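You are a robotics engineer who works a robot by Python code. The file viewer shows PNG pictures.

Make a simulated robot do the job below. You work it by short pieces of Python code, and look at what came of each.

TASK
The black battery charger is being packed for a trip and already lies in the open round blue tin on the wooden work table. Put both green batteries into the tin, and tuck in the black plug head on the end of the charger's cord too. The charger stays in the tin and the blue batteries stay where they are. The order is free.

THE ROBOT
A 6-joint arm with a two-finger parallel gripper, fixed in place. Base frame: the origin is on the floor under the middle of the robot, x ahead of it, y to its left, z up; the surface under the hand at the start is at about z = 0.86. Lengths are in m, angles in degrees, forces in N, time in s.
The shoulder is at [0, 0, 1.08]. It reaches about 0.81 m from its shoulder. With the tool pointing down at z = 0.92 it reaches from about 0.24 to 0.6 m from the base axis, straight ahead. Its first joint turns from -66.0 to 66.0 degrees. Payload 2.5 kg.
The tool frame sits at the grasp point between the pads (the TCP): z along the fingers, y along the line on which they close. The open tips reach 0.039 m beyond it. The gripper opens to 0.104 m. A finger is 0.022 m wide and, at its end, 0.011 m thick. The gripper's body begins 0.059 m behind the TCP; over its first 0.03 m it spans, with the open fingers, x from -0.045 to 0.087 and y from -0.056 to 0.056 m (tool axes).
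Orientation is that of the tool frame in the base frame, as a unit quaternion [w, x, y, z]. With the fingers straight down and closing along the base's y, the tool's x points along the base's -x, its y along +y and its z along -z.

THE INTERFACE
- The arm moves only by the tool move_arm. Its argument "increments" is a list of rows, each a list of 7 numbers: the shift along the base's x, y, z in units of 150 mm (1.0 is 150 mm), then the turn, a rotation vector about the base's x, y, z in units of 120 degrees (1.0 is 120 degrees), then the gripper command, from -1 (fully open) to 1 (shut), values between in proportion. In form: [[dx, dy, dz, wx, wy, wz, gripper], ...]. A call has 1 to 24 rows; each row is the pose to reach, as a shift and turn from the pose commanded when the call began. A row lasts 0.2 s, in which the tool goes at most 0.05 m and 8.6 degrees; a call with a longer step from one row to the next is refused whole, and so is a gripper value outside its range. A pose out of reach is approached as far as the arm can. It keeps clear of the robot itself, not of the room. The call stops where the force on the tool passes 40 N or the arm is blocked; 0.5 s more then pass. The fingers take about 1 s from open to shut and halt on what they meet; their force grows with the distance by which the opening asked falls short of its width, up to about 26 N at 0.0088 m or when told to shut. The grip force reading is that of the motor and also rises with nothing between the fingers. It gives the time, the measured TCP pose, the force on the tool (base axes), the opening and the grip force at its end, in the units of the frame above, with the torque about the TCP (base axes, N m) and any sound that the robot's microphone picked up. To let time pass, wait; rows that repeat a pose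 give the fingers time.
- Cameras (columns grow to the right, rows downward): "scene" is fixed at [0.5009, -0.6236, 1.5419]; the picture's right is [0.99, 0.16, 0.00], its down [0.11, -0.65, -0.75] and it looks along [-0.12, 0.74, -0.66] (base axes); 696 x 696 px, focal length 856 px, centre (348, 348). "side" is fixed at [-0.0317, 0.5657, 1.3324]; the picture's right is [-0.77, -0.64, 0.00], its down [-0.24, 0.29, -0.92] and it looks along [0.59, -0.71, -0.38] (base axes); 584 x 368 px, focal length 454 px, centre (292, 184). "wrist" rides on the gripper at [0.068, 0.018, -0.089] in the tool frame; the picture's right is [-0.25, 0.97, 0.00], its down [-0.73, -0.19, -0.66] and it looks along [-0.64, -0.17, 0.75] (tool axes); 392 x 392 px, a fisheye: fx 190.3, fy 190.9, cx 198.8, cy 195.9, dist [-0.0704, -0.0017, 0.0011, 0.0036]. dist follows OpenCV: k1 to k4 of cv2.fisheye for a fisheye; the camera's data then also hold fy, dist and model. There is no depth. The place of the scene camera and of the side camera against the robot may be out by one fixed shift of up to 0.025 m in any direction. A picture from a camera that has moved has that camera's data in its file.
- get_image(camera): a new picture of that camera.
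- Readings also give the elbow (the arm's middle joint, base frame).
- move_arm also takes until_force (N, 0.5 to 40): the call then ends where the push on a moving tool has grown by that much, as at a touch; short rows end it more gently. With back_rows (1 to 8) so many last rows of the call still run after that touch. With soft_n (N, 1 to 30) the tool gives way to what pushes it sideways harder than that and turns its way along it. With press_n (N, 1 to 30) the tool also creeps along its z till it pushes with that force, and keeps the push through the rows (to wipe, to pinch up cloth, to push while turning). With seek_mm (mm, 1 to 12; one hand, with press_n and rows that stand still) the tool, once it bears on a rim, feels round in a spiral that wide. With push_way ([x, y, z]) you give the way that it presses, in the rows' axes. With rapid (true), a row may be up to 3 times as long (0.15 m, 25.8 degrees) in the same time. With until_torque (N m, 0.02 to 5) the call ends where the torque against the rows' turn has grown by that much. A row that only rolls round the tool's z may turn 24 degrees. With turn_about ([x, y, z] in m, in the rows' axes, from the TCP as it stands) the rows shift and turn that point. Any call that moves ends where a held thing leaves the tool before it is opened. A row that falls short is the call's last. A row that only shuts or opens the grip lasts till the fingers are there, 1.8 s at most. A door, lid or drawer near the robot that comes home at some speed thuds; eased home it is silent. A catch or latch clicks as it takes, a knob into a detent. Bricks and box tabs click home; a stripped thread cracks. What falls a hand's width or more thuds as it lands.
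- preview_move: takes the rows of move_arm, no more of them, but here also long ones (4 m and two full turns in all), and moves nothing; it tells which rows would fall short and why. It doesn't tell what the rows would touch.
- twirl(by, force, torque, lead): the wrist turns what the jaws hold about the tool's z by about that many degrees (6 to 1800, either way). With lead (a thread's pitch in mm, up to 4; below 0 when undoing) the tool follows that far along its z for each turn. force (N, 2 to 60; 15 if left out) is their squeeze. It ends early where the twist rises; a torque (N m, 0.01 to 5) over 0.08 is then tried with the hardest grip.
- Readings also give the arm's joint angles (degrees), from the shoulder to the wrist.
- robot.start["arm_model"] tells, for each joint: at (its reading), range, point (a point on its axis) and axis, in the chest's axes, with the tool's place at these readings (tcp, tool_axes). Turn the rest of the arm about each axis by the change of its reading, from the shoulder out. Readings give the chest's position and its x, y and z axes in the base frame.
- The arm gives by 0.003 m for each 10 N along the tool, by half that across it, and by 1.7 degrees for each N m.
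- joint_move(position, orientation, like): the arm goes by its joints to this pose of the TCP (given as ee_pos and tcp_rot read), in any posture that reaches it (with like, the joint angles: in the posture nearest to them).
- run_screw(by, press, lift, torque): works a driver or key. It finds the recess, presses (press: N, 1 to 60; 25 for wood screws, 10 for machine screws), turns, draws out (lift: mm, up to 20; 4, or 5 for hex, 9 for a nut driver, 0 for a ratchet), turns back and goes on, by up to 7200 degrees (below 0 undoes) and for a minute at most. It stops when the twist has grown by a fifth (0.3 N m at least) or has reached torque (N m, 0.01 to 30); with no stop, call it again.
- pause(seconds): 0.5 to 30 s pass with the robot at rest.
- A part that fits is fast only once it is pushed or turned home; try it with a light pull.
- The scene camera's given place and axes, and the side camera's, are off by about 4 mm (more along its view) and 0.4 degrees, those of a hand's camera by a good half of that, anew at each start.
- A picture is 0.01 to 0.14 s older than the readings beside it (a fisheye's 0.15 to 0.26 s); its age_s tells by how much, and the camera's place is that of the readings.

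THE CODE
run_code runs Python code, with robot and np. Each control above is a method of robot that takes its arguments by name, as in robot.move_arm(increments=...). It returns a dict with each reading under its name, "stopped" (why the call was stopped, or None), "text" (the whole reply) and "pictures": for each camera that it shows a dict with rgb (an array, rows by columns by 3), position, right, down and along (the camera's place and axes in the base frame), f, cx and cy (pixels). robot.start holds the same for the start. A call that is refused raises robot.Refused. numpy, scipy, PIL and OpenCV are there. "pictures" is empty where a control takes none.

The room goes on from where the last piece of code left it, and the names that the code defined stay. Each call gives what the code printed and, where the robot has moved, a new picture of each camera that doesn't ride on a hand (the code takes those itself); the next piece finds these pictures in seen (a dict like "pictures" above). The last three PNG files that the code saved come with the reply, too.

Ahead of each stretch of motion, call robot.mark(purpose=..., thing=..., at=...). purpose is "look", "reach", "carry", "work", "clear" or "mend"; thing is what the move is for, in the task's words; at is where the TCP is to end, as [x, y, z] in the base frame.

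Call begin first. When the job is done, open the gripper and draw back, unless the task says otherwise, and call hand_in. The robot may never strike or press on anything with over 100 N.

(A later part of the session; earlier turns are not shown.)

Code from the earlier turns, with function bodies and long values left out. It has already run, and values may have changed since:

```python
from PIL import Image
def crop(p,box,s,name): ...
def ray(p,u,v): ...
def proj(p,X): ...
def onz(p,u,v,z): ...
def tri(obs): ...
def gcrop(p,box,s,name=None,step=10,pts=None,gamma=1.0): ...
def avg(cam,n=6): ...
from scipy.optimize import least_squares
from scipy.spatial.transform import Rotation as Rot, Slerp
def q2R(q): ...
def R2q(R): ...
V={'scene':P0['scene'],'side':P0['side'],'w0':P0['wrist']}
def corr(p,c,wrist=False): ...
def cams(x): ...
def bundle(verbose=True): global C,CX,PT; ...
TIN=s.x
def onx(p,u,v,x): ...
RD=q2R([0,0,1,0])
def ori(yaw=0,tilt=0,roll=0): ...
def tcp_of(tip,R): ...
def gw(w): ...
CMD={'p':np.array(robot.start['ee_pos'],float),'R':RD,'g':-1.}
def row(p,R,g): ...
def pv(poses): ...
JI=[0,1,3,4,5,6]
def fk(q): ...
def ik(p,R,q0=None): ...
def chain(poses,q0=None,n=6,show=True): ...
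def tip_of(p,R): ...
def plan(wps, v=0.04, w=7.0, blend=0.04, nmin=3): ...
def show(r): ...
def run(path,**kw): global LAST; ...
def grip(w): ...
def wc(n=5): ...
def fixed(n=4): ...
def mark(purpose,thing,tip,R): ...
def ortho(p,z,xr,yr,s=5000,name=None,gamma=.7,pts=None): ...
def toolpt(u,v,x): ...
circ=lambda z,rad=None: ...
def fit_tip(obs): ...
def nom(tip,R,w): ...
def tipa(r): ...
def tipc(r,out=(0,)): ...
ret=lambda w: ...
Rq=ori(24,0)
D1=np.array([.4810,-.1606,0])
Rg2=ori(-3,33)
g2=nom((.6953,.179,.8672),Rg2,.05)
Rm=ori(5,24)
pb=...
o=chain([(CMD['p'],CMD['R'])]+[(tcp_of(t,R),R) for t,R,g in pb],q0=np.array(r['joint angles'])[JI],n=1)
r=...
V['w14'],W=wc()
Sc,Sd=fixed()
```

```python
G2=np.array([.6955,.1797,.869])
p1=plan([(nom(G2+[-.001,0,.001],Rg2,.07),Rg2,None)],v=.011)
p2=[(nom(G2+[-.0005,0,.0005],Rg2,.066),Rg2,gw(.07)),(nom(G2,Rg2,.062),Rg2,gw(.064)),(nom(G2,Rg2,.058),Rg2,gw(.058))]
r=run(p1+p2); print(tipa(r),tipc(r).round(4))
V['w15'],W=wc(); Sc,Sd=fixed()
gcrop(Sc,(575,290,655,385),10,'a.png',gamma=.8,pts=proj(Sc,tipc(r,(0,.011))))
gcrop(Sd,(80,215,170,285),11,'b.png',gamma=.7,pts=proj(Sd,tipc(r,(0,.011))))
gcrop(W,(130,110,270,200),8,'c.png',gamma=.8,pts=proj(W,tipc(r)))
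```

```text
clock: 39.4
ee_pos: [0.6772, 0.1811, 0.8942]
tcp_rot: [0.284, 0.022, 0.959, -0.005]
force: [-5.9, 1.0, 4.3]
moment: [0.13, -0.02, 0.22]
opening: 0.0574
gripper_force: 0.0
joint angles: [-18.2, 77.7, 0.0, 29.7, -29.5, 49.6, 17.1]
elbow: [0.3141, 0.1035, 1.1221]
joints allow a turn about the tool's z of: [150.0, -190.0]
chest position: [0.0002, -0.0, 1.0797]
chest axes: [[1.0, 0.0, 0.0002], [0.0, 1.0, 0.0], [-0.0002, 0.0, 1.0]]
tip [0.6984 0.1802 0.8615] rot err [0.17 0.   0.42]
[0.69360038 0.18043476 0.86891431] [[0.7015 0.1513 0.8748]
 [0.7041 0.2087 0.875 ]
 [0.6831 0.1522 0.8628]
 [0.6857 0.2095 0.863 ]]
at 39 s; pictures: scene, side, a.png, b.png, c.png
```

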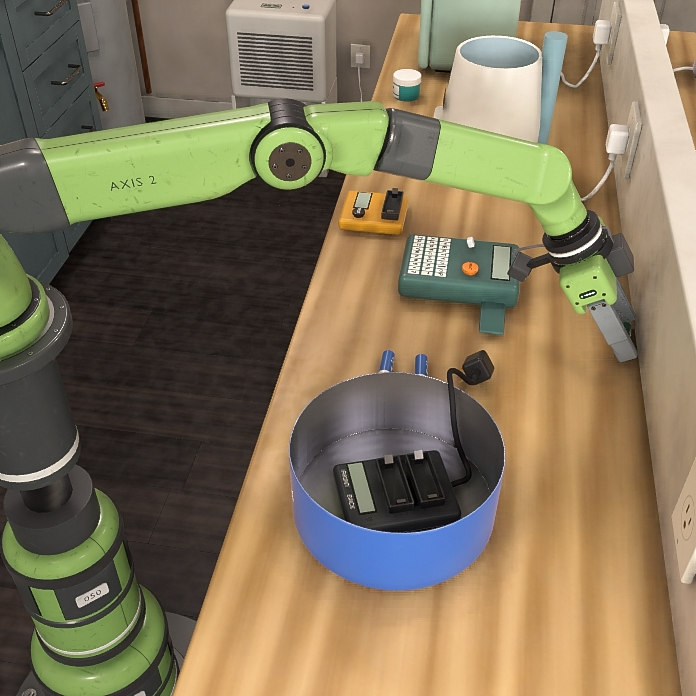

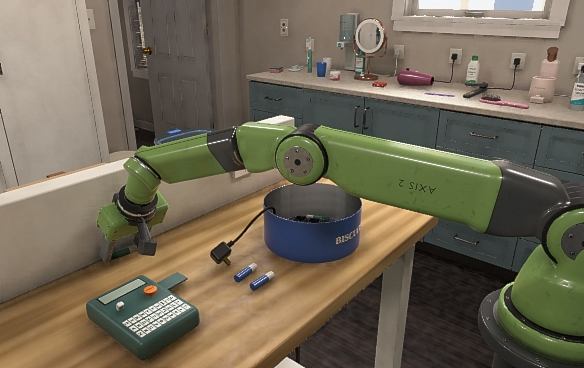

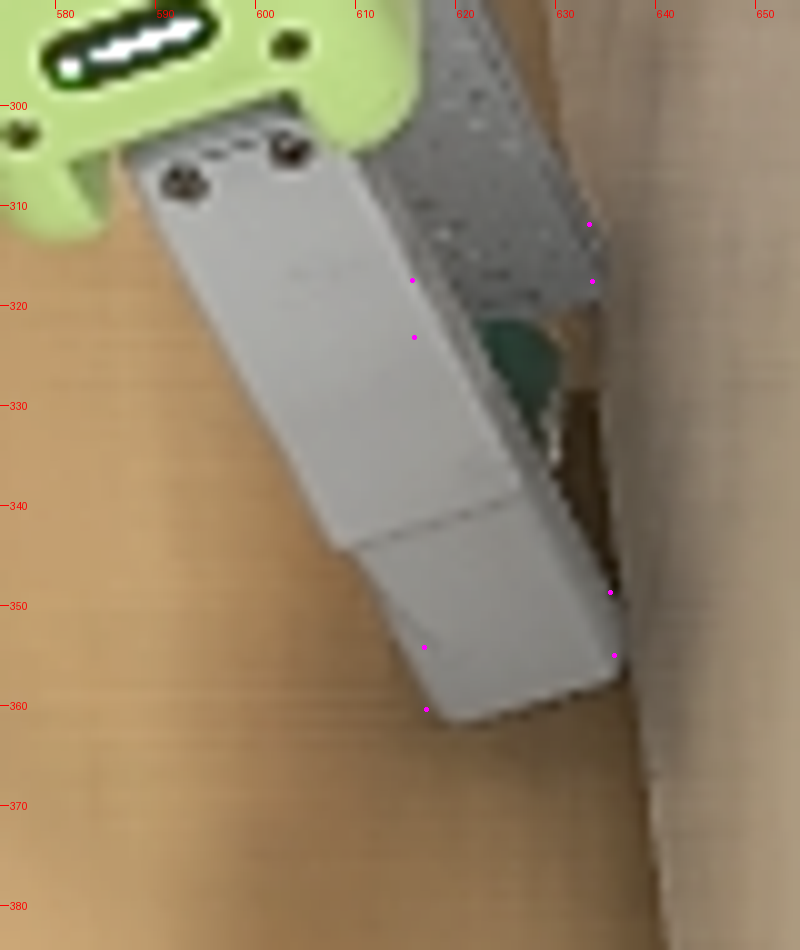

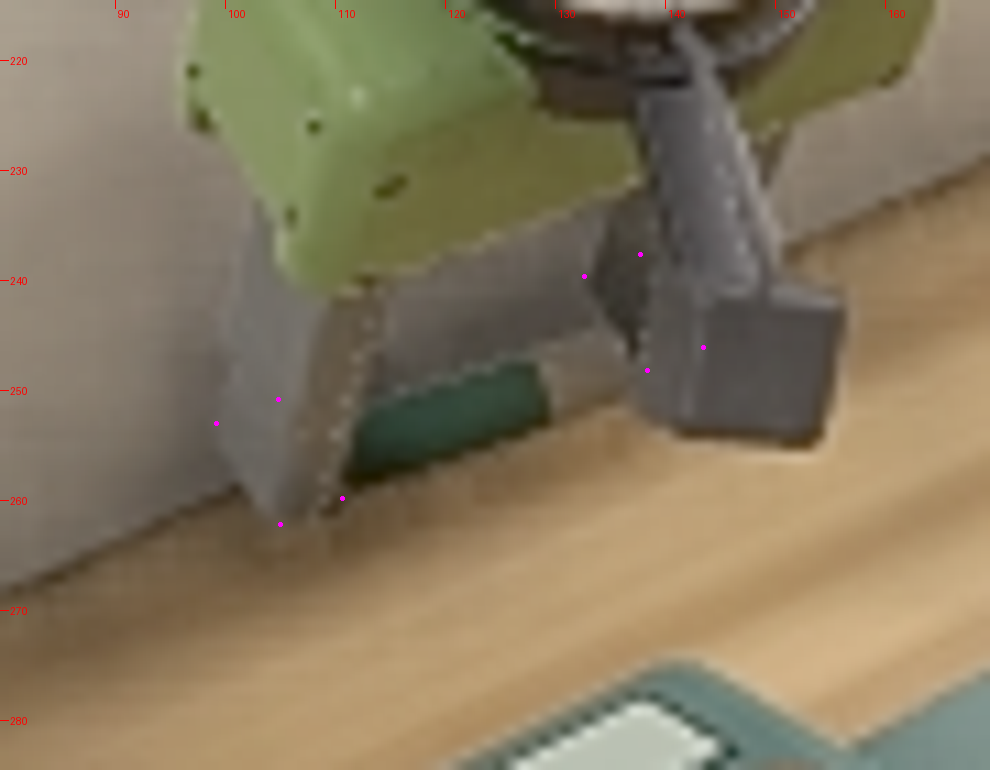

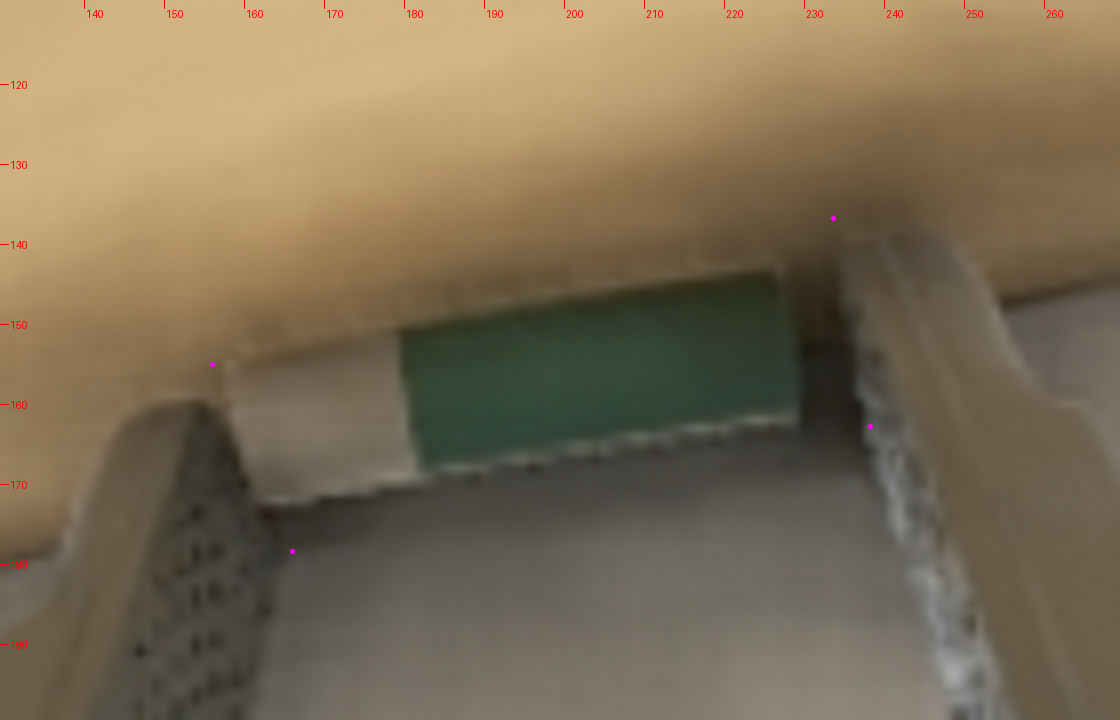

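```python
t0=tip_of(CMD['p'],CMD['R'])
r=run([(t0+[-.0006,-.0004,0],Rg2,gw(.054)),(t0+[-.0008,-.0008,-.0003],Rg2,gw(.0505)),(t0+[-.0008,-.0008,-.0005],Rg2,gw(.047)),(t0+[-.0008,-.0008,-.0005],Rg2,gw(.047))]); print(tipa(r))
V['w16'],W=wc(); Sc,Sd=fixed()
gcrop(Sc,(575,290,655,385),10,'a.png',gamma=.7)
gcrop(Sd,(80,215,170,285),11,'b.png',gamma=.6)
gcrop(W,(130,110,270,200),8,'c.png',gamma=.6)
```

```text
clock: 40.5
ee_pos: [0.6776, 0.1789, 0.8935]
tcp_rot: [0.284, 0.021, 0.959, -0.006]
force: [-3.5, 1.4, 1.7]
moment: [0.06, 0.05, 0.13]
opening: 0.051
gripper_force: 9.9
joint angles: [-18.0, 77.9, 0.0, 29.3, -29.4, 49.8, 16.6]
elbow: [0.3101, 0.0998, 1.1213]
joints allow a turn about the tool's z of: [150.0, -190.0]
chest position: [0.0003, -0.0, 1.0797]
chest axes: [[1.0, 0.0, 0.0001], [0.0, 1.0, 0.0], [-0.0001, 0.0, 1.0]]
tip [0.6988 0.178  0.8608] rot err [0.02 0.01 0.5 ]
[0.69333842 0.17822255 0.86923504]
at 41 s; pictures: scene, side, a.png, b.png, c.png
```

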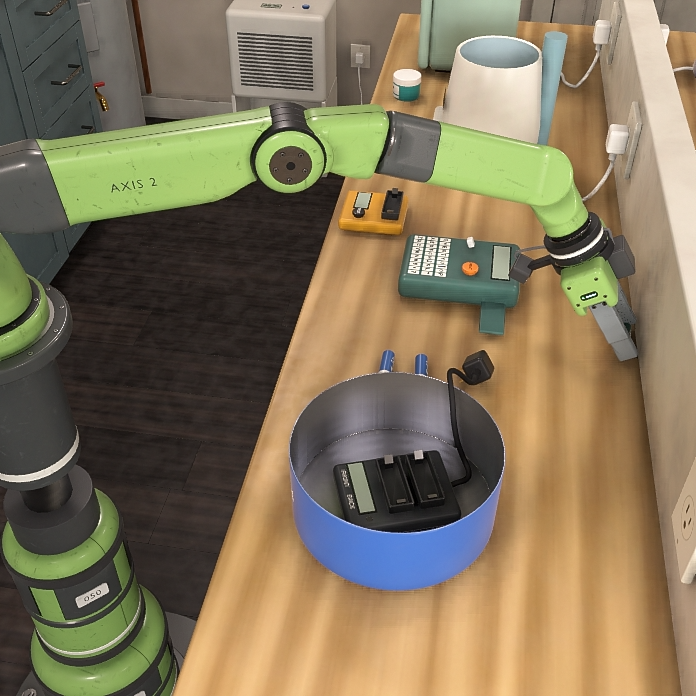

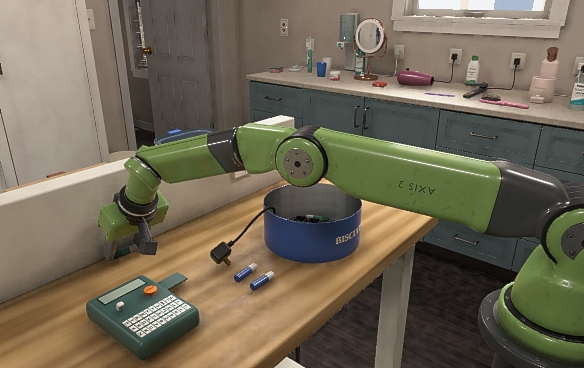

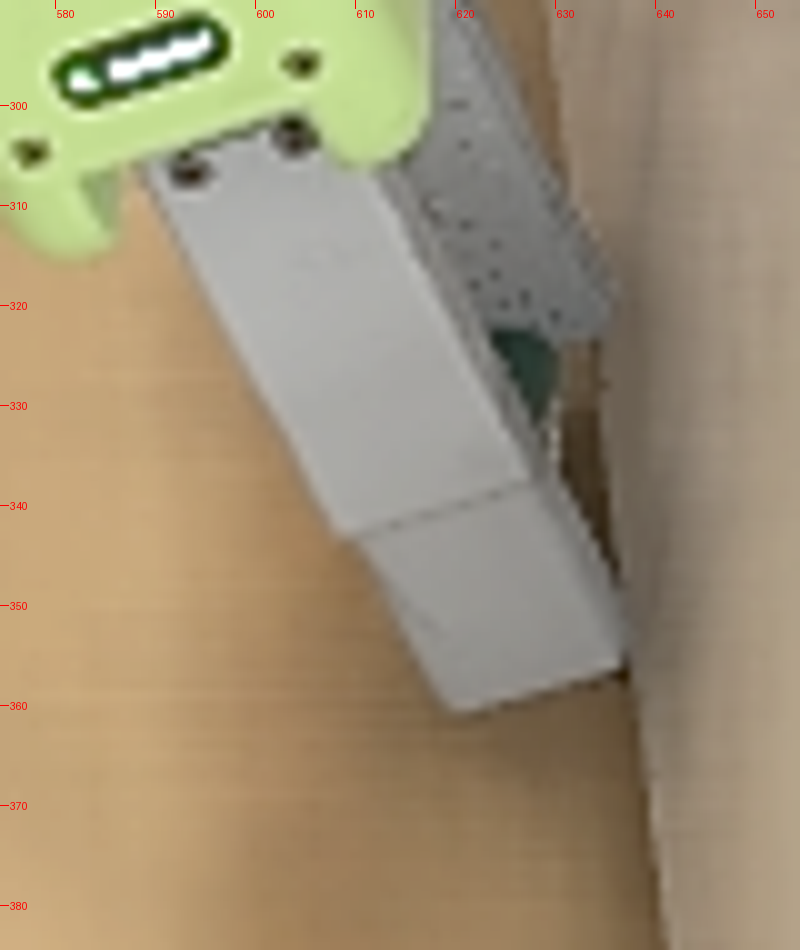

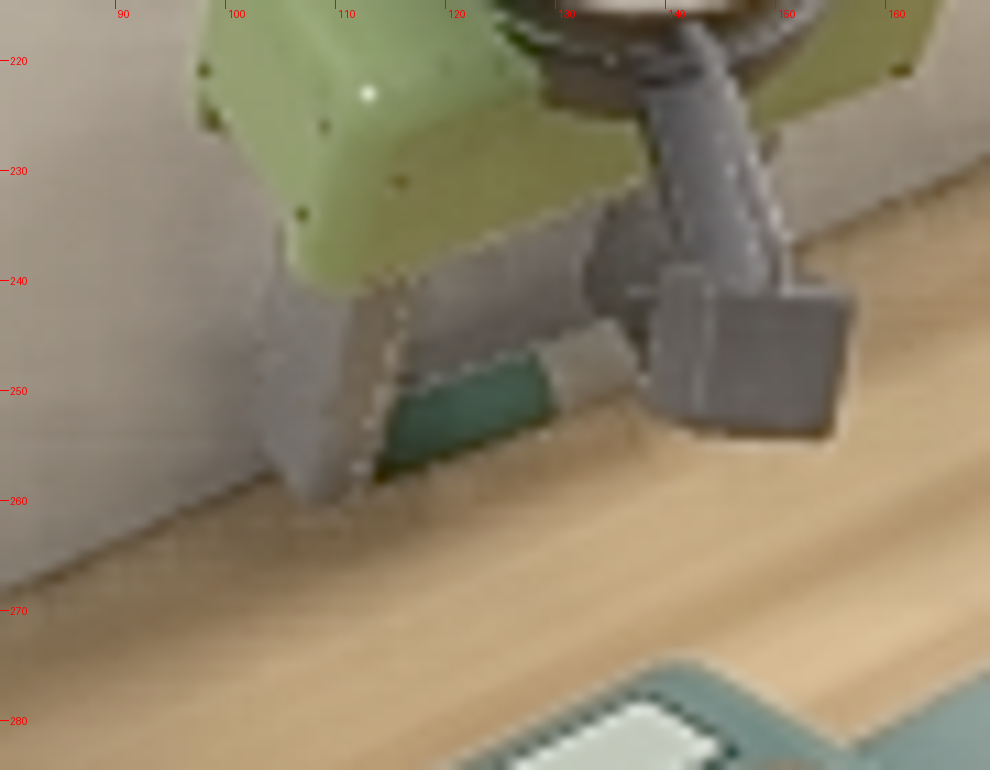

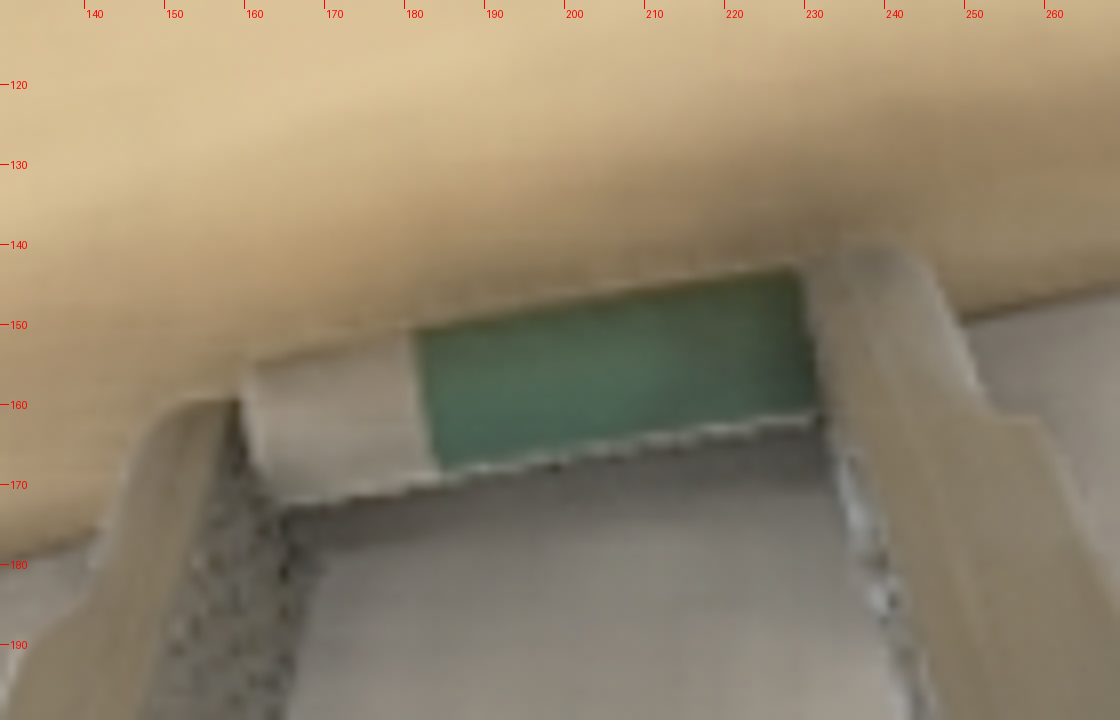

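```python
mark('carry','second green battery',nom((.388,-.128,.87),RD,.05),ori(22,0))
t0=tip_of(CMD['p'],CMD['R'])
r=run(plan([(t0+[-.03,-.008,.018],Rg2,None)],v=.012)); print(tipa(r))
V['w17'],W=wc(); Sc,Sd=fixed()
gcrop(W,(130,110,270,200),8,'c.png',gamma=.6)
W13=corr(V['w13'],CX[15:21],True)
rimS=[(289.5,449),(504.5,455),(397,372.5),(402,532.5)]
a=ortho(Sc,.9435,(.34,.57),(-.22,.01),s=3000,pts=circ(.94)); b=ortho(W13,.9425,(.34,.57),(-.22,.01),s=3000,pts=circ(.94))
im=Image.new('RGB',(1380,690)); im.paste(a,(0,0)); im.paste(b,(690,0)); im.save('a.png')
a=ortho(Sc,.880,(.34,.57),(-.22,.01),s=3000,pts=circ(.94)); b=ortho(W13,.880,(.34,.57),(-.22,.01),s=3000,pts=circ(.94))
im=Image.new('RGB',(1380,690)); im.paste(a,(0,0)); im.paste(b,(690,0)); im.save('b.png')
```

```text
clock: 42.1
ee_pos: [0.647, 0.1707, 0.9111]
tcp_rot: [0.283, 0.022, 0.959, -0.007]
force: [0.3, 0.5, 0.6]
moment: [0.02, -0.03, 0.02]
opening: 0.051
gripper_force: 10.4
joint angles: [-18.3, 65.7, 0.0, 52.8, -31.3, 37.4, 26.9]
elbow: [0.2968, 0.0987, 1.1912]
joints allow a turn about the tool's z of: [140.0, -200.0]
chest position: [0.0004, -0.0, 1.0797]
chest axes: [[1.0, 0.0, 0.0], [0.0, 1.0, 0.0], [0.0, 0.0, 1.0]]
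tip [0.6682 0.1697 0.8783] rot err [-0.05  0.12  0.36]
[0.66268937 0.16995158 0.88680538]
at 42 s; pictures: scene, side, c.png, a.png, b.png
```

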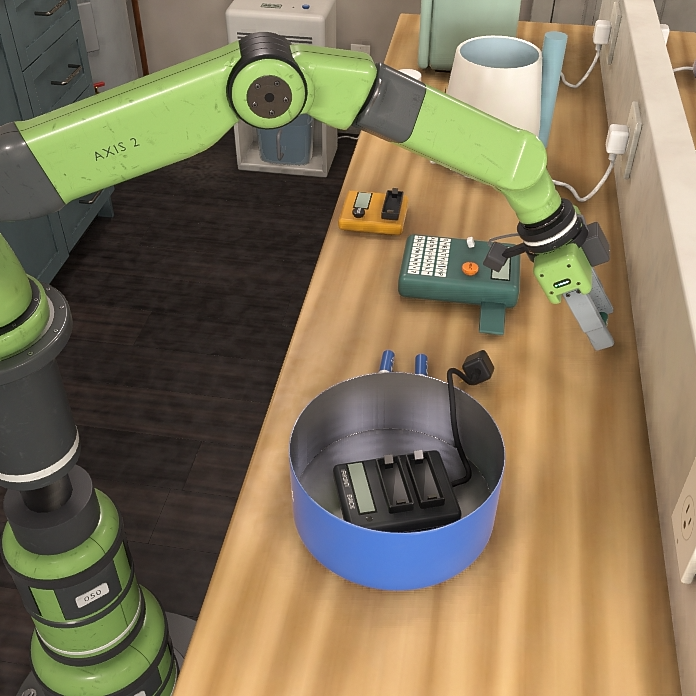

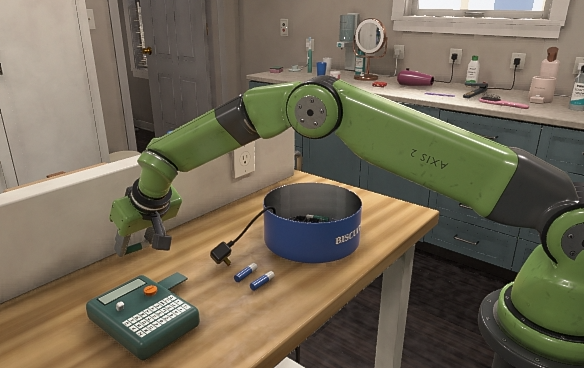

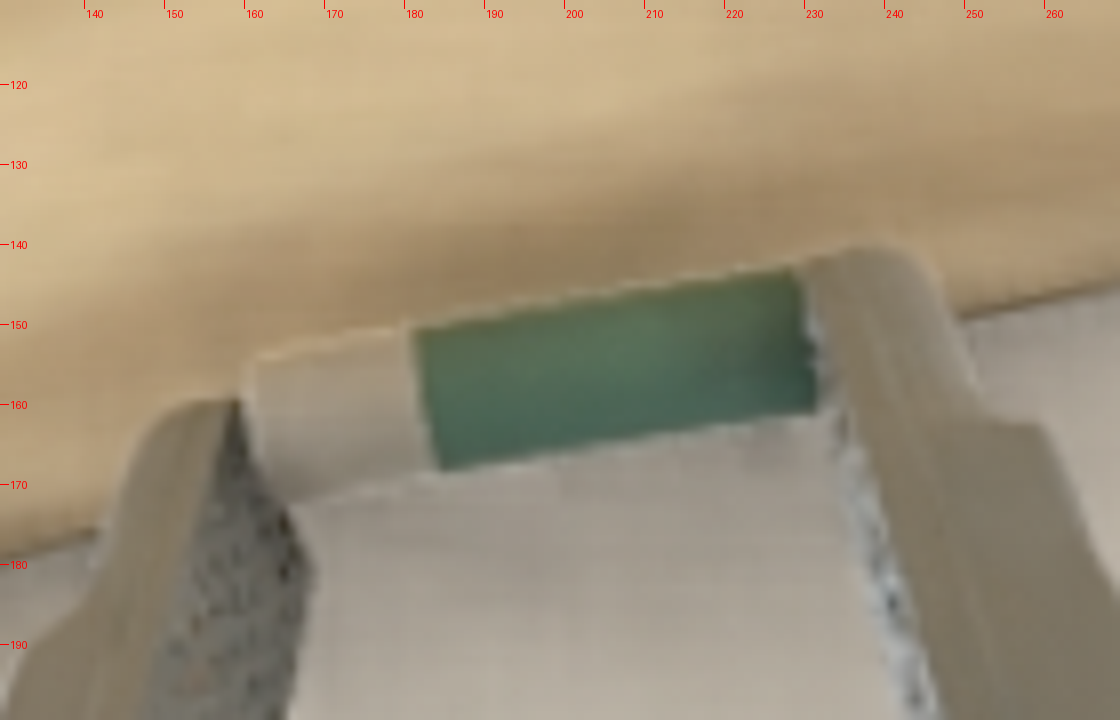

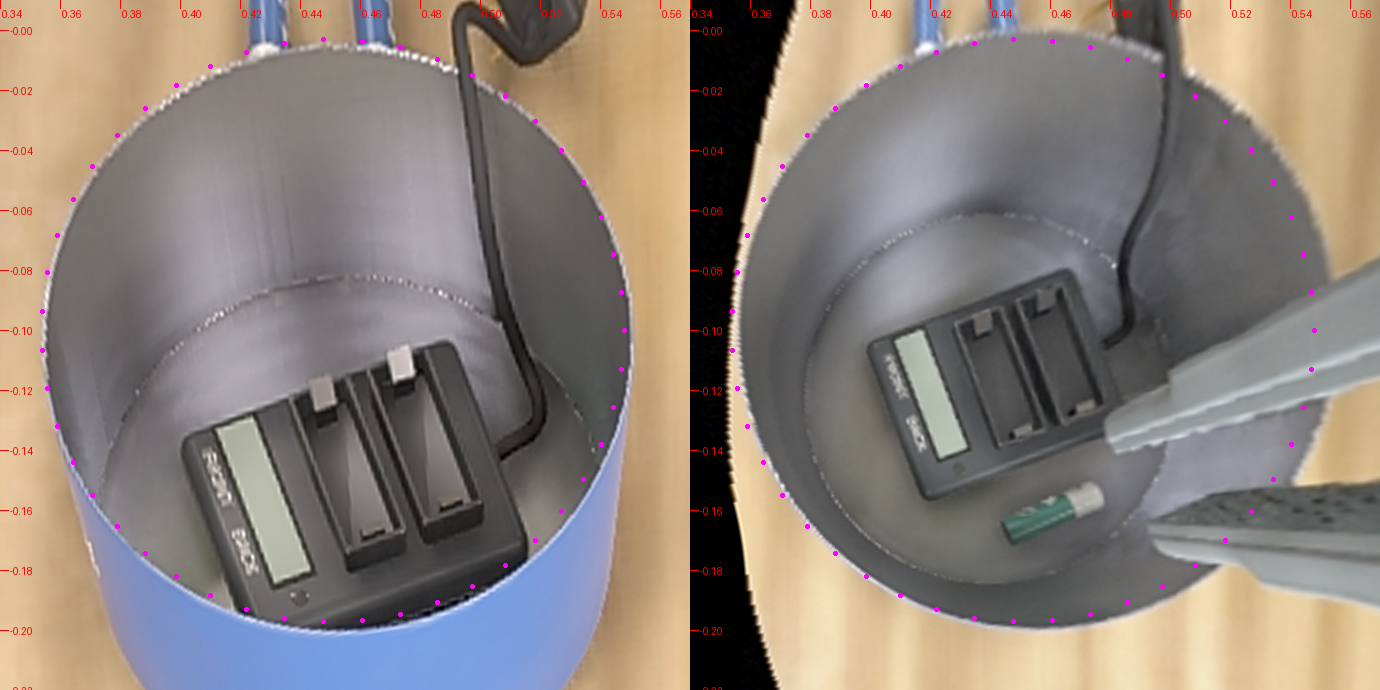

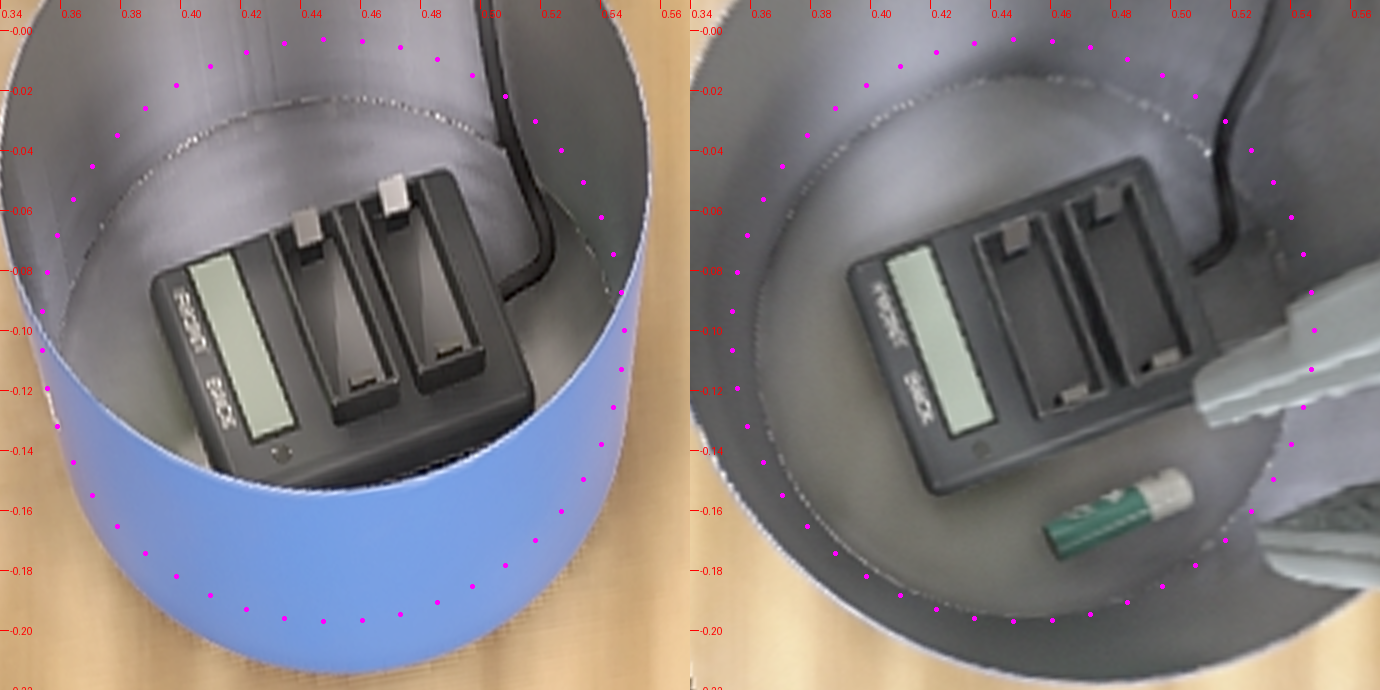

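```python
Rq=ori(20,0); D2=np.array([.3935,-.1225,0]); TIN[0],TIN[1]=.4530,-.1020
mark('carry','second green battery',nom((.390,-.124,.87),RD,.051),Rq)
Ra=ori(3,27);Rb=ori(19,2)
pb=plan([(nom((.61,.11,.985),Ra,.051),Ra,None),(nom((.412,-.108,.985),Rb,.051),Rb,None),(nom(D2+[.006,.002,.935],Rq,.051),Rq,None),(nom(D2+[0,0,.902],Rq,.051),Rq,None)],v=.034,blend=.035)
o=chain([(CMD['p'],CMD['R'])]+[(tcp_of(t,R),R) for t,R,g in pb],q0=np.array(r['joint angles'])[JI],n=1,show=False)
print(np.c_[np.array([t-R.apply([0,0,ret(.051)]) for t,R,g in pb]).round(3),o.round(0)])
r=run(pb); print(tipa(r))
V['w18'],W=wc(); Sc,Sd=fixed()
ortho(W,.880,(.33,.47),(-.20,-.04),s=5500,name='a.png',pts=np.r_[circ(.88),tipc(r,(0,.011))])
ortho(W,.9425,(.33,.47),(-.20,-.04),s=5500,name='b.png',pts=np.r_[circ(.88),tipc(r,(0,.0145))])
```

```text
[[  0.659   0.165   0.897 -18.     64.     55.    -30.     38.     25.      0.   ]
 [  0.648   0.153   0.916 -17.     59.     60.    -27.     38.     20.      0.   ]
 [  0.635   0.138   0.941 -15.     54.     64.    -23.     39.     14.      0.   ]
 [  0.621   0.122   0.965 -13.     50.     67.    -20.     41.      7.      0.   ]
 [  0.604   0.104   0.981 -11.     46.     71.    -17.     43.      0.      0.   ]
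 [  0.584   0.082   0.985  -9.     42.     76.    -15.     45.     -6.      0.   ]
 [  0.563   0.058   0.985  -6.     40.     80.    -12.     46.    -12.      0.   ]
 [  0.541   0.034   0.985  -3.     37.     84.    -11.     47.    -19.      0.   ]
 [  0.52    0.011   0.985  -0.     35.     87.    -10.     49.    -25.      0.   ]
 [  0.499  -0.013   0.985   3.     33.     89.    -10.     52.    -31.      0.   ]
 [  0.477  -0.036   0.985   6.     32.     92.    -11.     54.    -36.      0.   ]
 [  0.456  -0.06    0.985   9.     31.     94.    -12.     57.    -41.      0.   ]
 [  0.435  -0.083   0.985  12.     30.     95.    -13.     59.    -47.      0.   ]
 [  0.416  -0.104   0.98   15.     29.     97.    -15.     61.    -51.      0.   ]
 [  0.405  -0.115   0.957  16.     31.     99.    -15.     57.    -51.      0.   ]
 [  0.399  -0.12    0.93   17.     34.    101.    -14.     52.    -51.      0.   ]
 [  0.395  -0.122   0.911  17.     35.    103.    -13.     48.    -50.      0.   ]
 [  0.394  -0.122   0.902  17.     36.    104.    -12.     46.    -49.      0.   ]]
clock: 46.1
ee_pos: [0.392, -0.1248, 0.9294]
tcp_rot: [0.001, -0.173, 0.985, 0.001]
force: [-0.4, 0.9, 0.3]
moment: [-0.01, -0.02, -0.01]
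opening: 0.051
gripper_force: 9.7
joint angles: [17.7, 36.5, 0.0, 104.0, -11.6, 45.9, -49.7]
elbow: [0.2105, -0.0681, 1.3281]
joints allow a turn about the tool's z of: [220.0, -120.0]
chest position: [0.0004, -0.0, 1.0797]
chest axes: [[1.0, 0.0, 0.0], [0.0, 1.0, 0.0], [0.0, 0.0, 1.0]]
tip [ 0.3921 -0.1247  0.8904] rot err [ 0.13 -0.09 -0.08]
[ 0.39204697 -0.12473301  0.90047012]
at 46 s; pictures: scene, side, a.png, b.png
```

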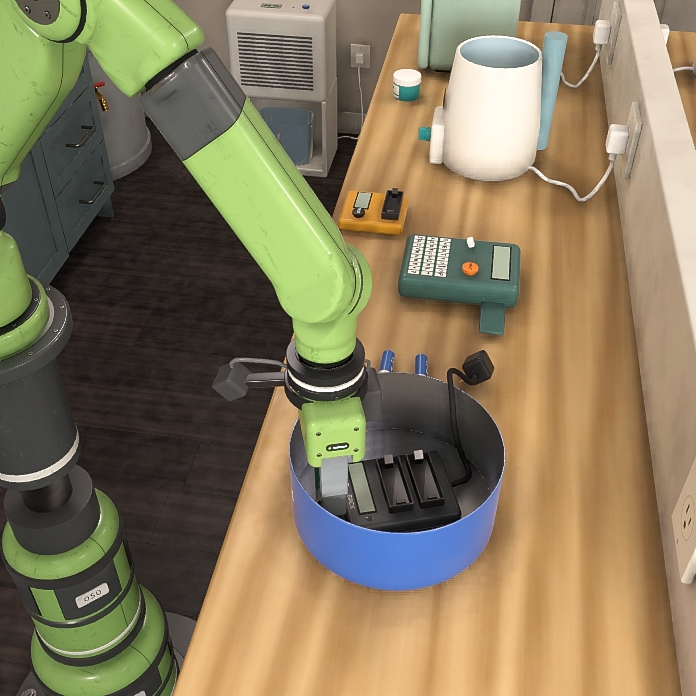

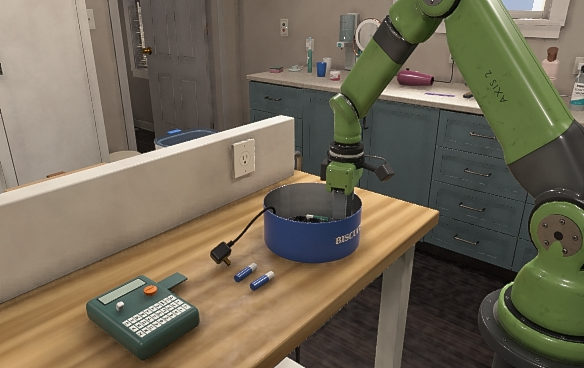

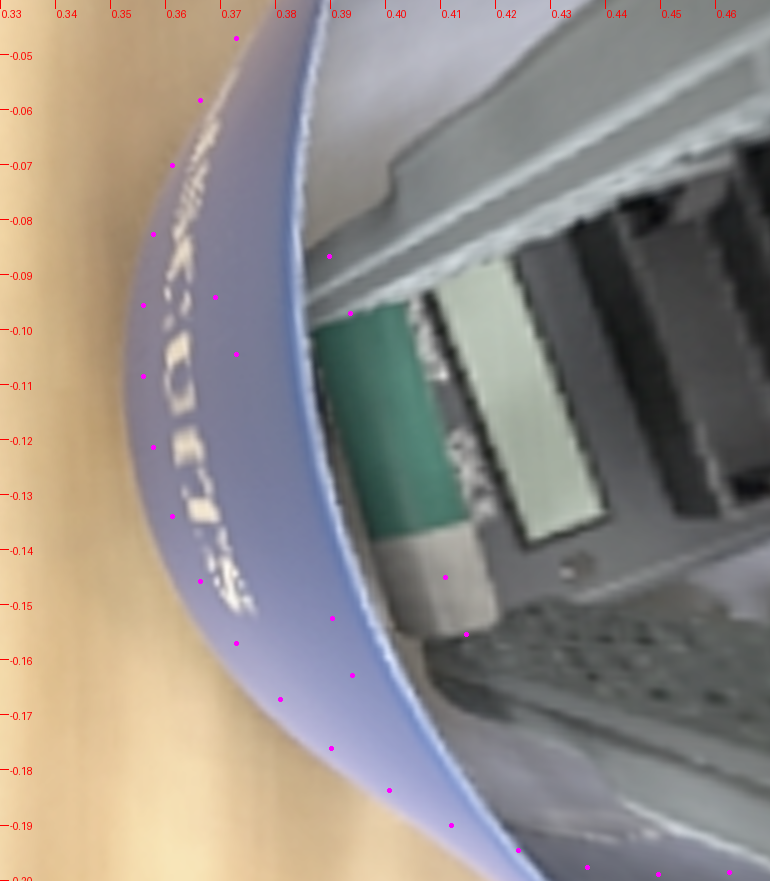

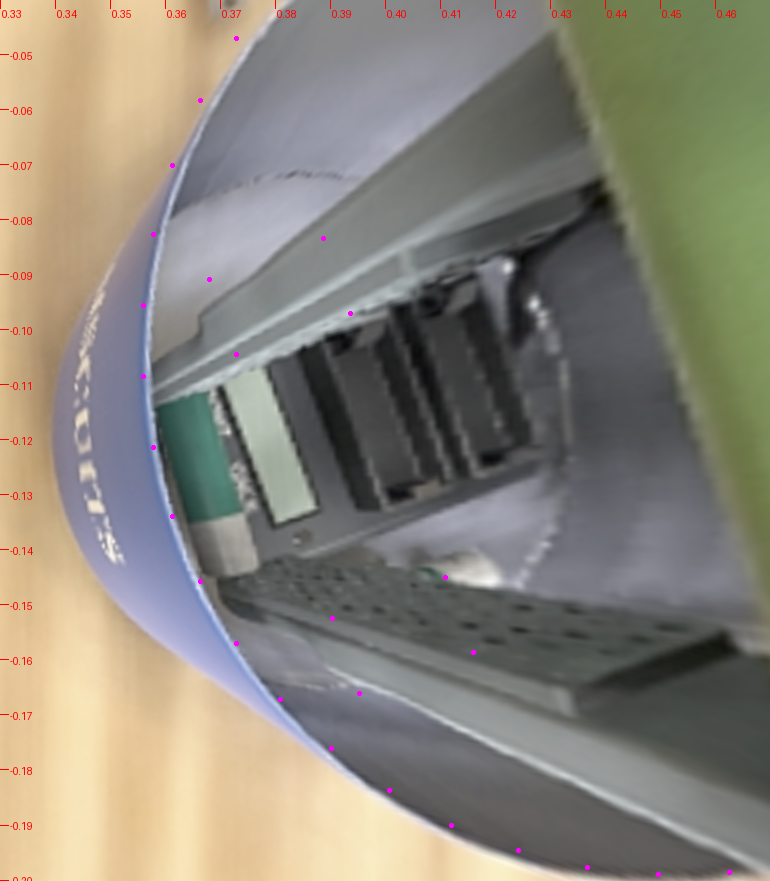

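```python
D2=D2+np.array([-.0027,-.0007,0])
r=run(plan([(nom(D2+[0,0,.893],Rq,.051),Rq,None),(nom(D2+[0,0,.868],Rq,.051),Rq,None)],v=.005,blend=.003),until_force=2.0); print(tipa(r))
V['w19'],W=wc(); Sc,Sd=fixed()
gcrop(Sc,(270,380,440,560),5,'a.png',gamma=.7)
gcrop(W,(0,0,392,392),2.5,'b.png',step=20,gamma=.7)
```

```text
clock: 48.5
ee_pos: [0.3916, -0.1232, 0.9008]
tcp_rot: [0.001, -0.173, 0.985, 0.001]
force: [0.3, -0.1, -0.7]
moment: [0.0, -0.02, 0.04]
opening: 0.051
gripper_force: 9.1
joint angles: [17.6, 40.0, 0.0, 105.2, -10.1, 40.3, -48.1]
elbow: [0.2244, -0.0704, 1.3133]
joints allow a turn about the tool's z of: [220.0, -120.0]
chest position: [0.0004, -0.0, 1.0797]
chest axes: [[1.0, 0.0, 0.0], [0.0, 1.0, 0.0], [0.0, 0.0, 1.0]]
stopped in row 9: the force on the tool changed by as much as was asked; the commanded pose now lies on the row's line, as far along as the tool got
tip [ 0.3917 -0.1231  0.8618] rot err [0. 0. 0.]
[ 0.39164697 -0.12313301  0.87187012]
at 48 s; pictures: scene, side, a.png, b.png
```

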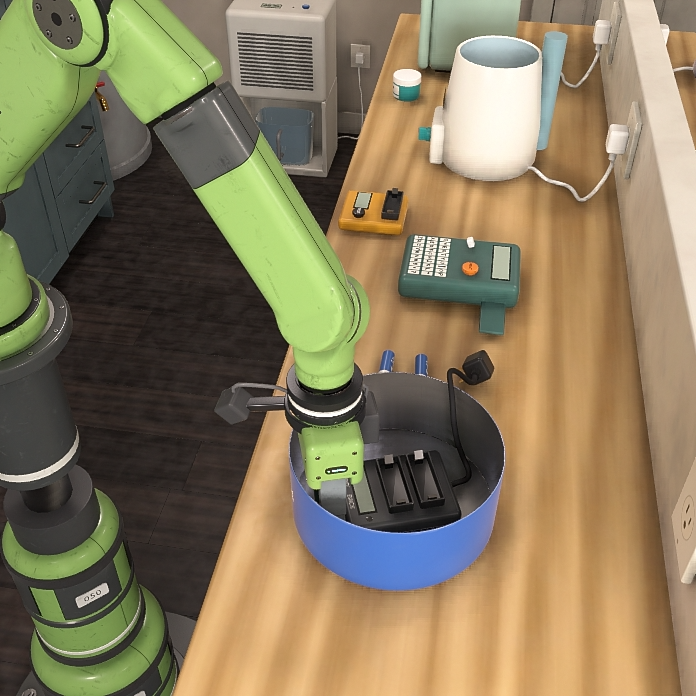

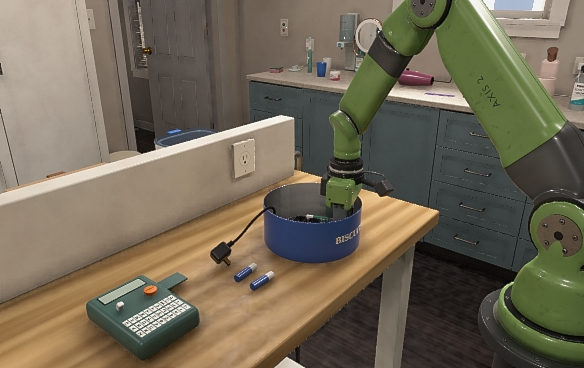

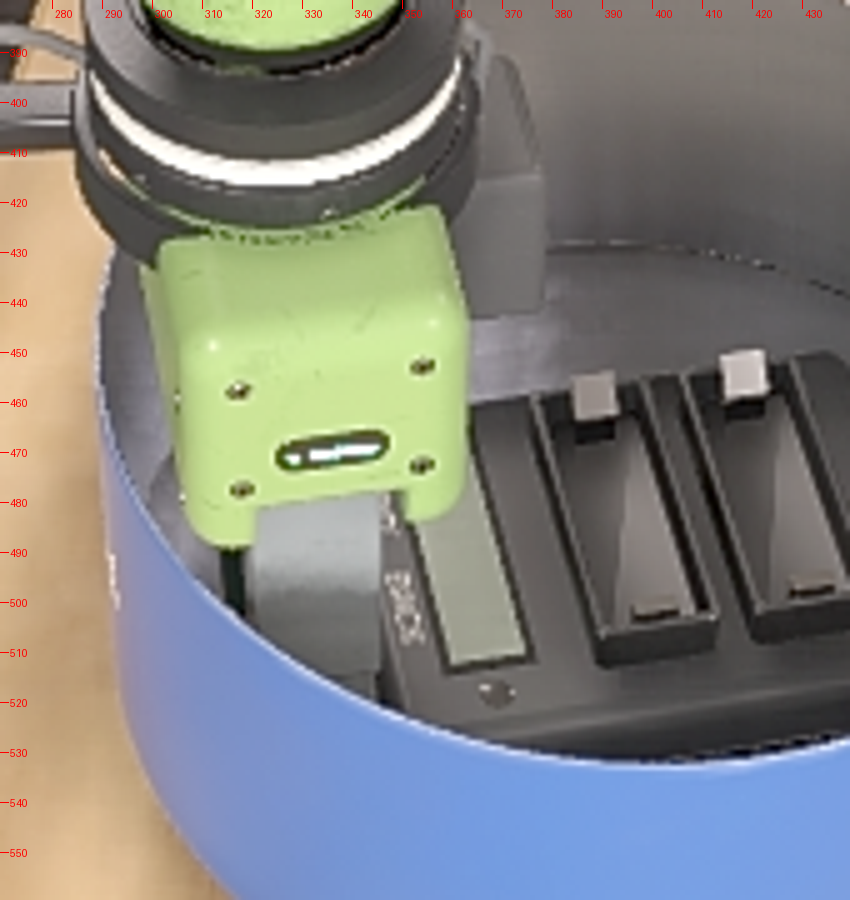

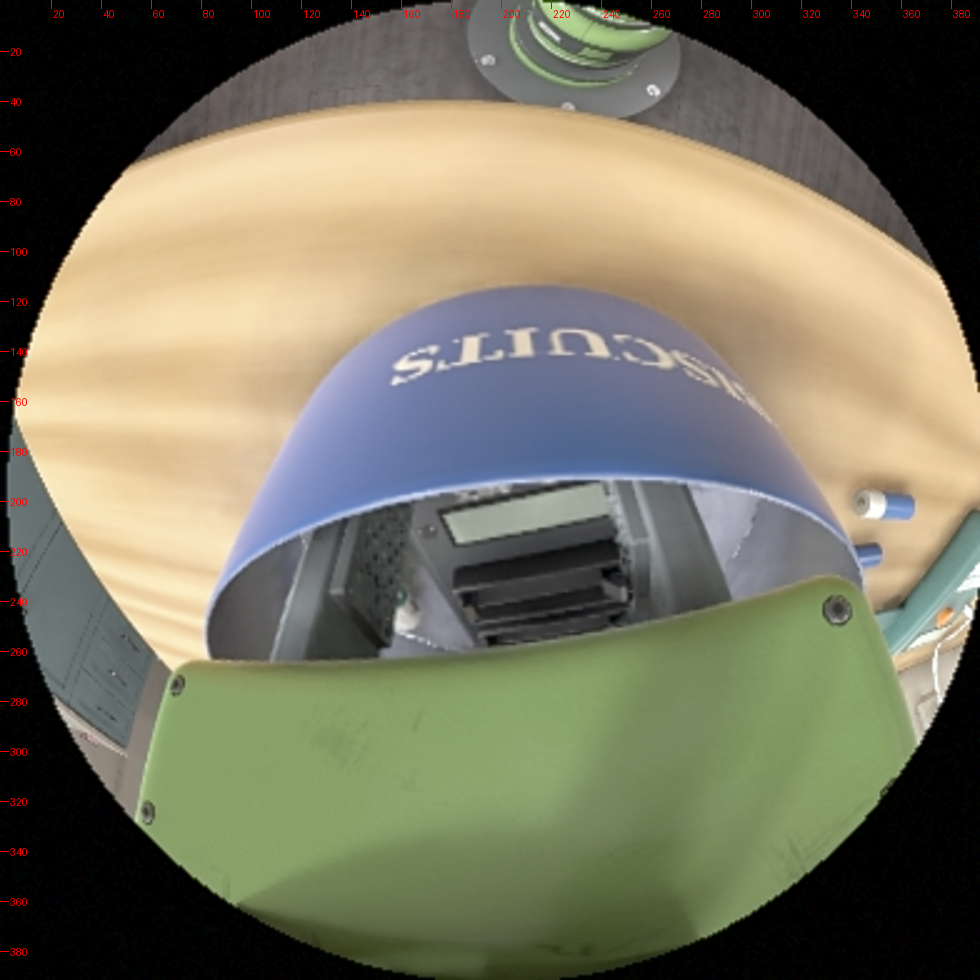

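```python
Sc,Sd=fixed(10)
gcrop(Sc,(440,338,505,395),15,'a.png',gamma=.55,step=5)
gcrop(Sd,(200,228,250,275),18,'b.png',gamma=.55,step=5)
a=gcrop(V['w6'],(35,160,95,215),9,gamma=.6);b=gcrop(V['w7'],(15,190,75,245),9,gamma=.6)
im=Image.new('RGB',(1080,495)); im.paste(a,(0,0)); im.paste(b,(540,0)); im.save('c.png')
```

```text
at 48 s; pictures: a.png, b.png, c.png
```

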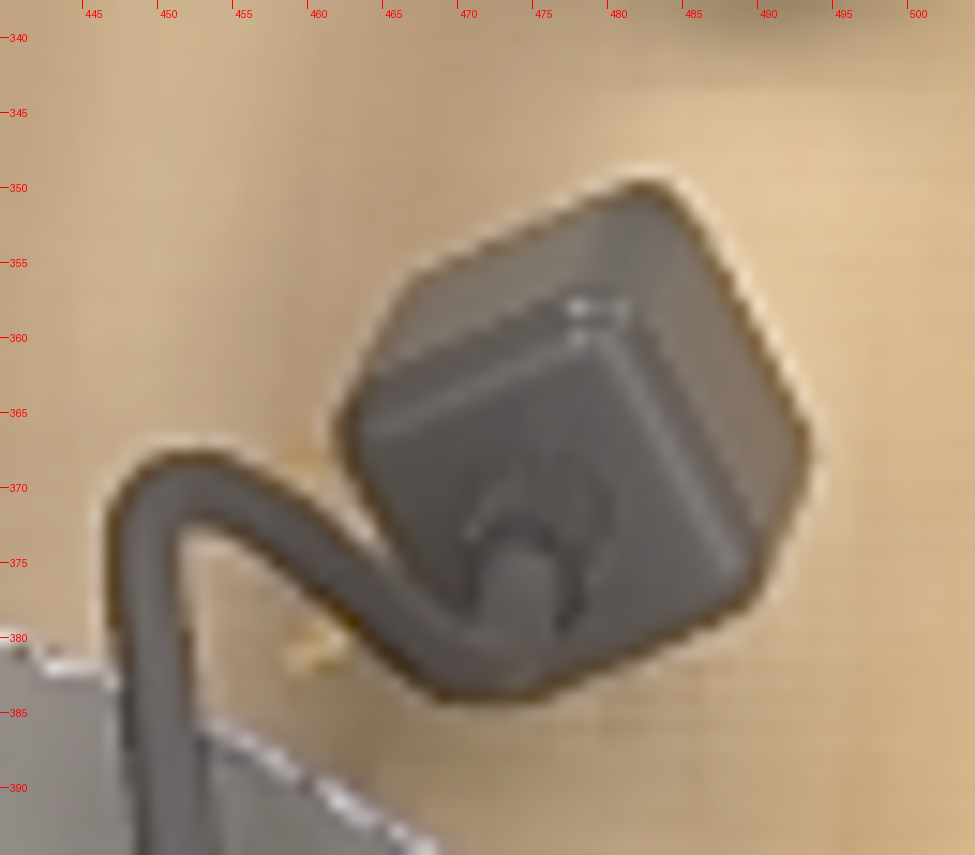

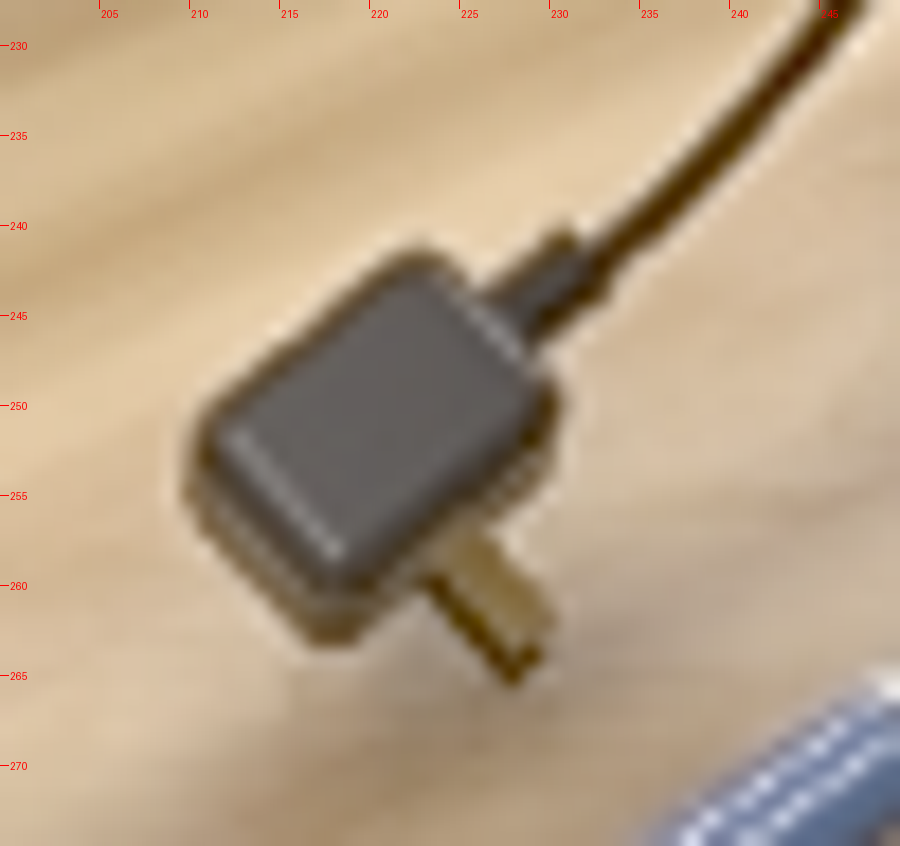

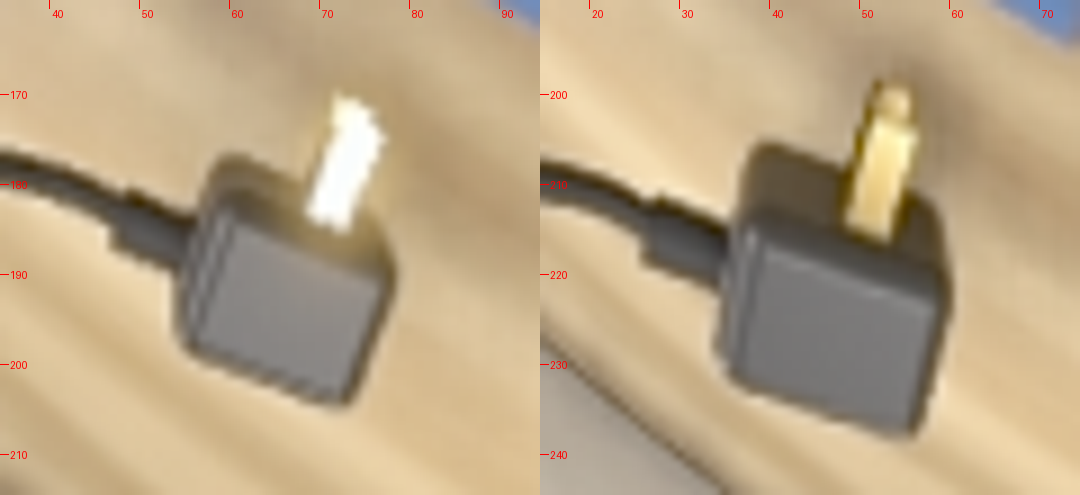

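```python
ob=[(Sc,(-1,1,1),(480,356.3)),(Sc,(-1,1,-1),(461.2,364)),(Sc,(-1,-1,1),(490,377.7)),(Sc,(1,1,1),(484,348.7)),(Sc,(1,1,-1),(466.3,356.3)),(Sc,(1,-1,1),(494.3,368)),
(Sd,(-1,1,1),(222.7,240.5)),(Sd,(1,1,1),(209.8,251.3)),(Sd,(1,1,-1),(218,260.8)),(Sd,(-1,1,-1),(231,249.7)),(Sd,(1,-1,-1),(217.7,264.5)),(Sd,(1,-1,1),(209.3,255.3)),(Sd,(-1,-1,-1),(230.5,253.7))]
def fitbox(ob,x0):
    def f(x): return np.concatenate([proj(c,x[:3]+Rot.from_rotvec(x[3:6]).apply(np.array(s)*x[6:9]))[0]-uv for c,s,uv in ob]+[(x[6:9]-[.0155,.0127,.0115])/.001])
    s=least_squares(f,x0); print(s.fun.round(1)); return s.x
x=fitbox(ob,np.r_[.525,.08,.882,Rot.from_euler('ZYX',[85,30,55],degrees=True).as_rotvec(),.0155,.0125,.011])
PC=x[:3];PR=Rot.from_rotvec(x[3:6]);PH=x[6:9]
print(PC.round(4),PH.round(4)*2,PR.as_euler('ZYX',degrees=True).round(1));print(PR.as_matrix().T.round(3))
cs=np.array([[i,j,k] for i in(-1,1) for j in(-1,1) for k in(-1,1)])
print(np.c_[cs,(PC+PR.apply(cs*PH))].round(4))
```

```text
[-0.3  0.3 -0.2  0.5  0.1 -0.5  0.3 -0.3 -0.2 -0.2 -0.   0.4 -0.2  0.  -0.3  0.  -0.1 -0.3 -0.1 -0.2  0.  -0.1  0.2  0.2 -0.1 -0.1 -0.1  0.1 -0. ]
[0.5234 0.0825 0.8828] [0.0308 0.0256 0.023 ] [80.1 22.7 53.4]
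[[ 0.159  0.909 -0.386]
 [-0.535  0.408  0.74 ]
 [ 0.83   0.089  0.551]]
[[-1.     -1.     -1.      0.5183  0.0622  0.873 ]
 [-1.     -1.      1.      0.5373  0.0643  0.8856]
 [-1.      1.     -1.      0.5046  0.0727  0.8919]
 [-1.      1.      1.      0.5236  0.0747  0.9046]
 [ 1.     -1.     -1.      0.5232  0.0903  0.8611]
 [ 1.     -1.      1.      0.5422  0.0923  0.8737]
 [ 1.      1.     -1.      0.5095  0.1007  0.88  ]
 [ 1.      1.      1.      0.5285  0.1027  0.8926]]
at 48 s; pictures: none, as the robot has not moved
```

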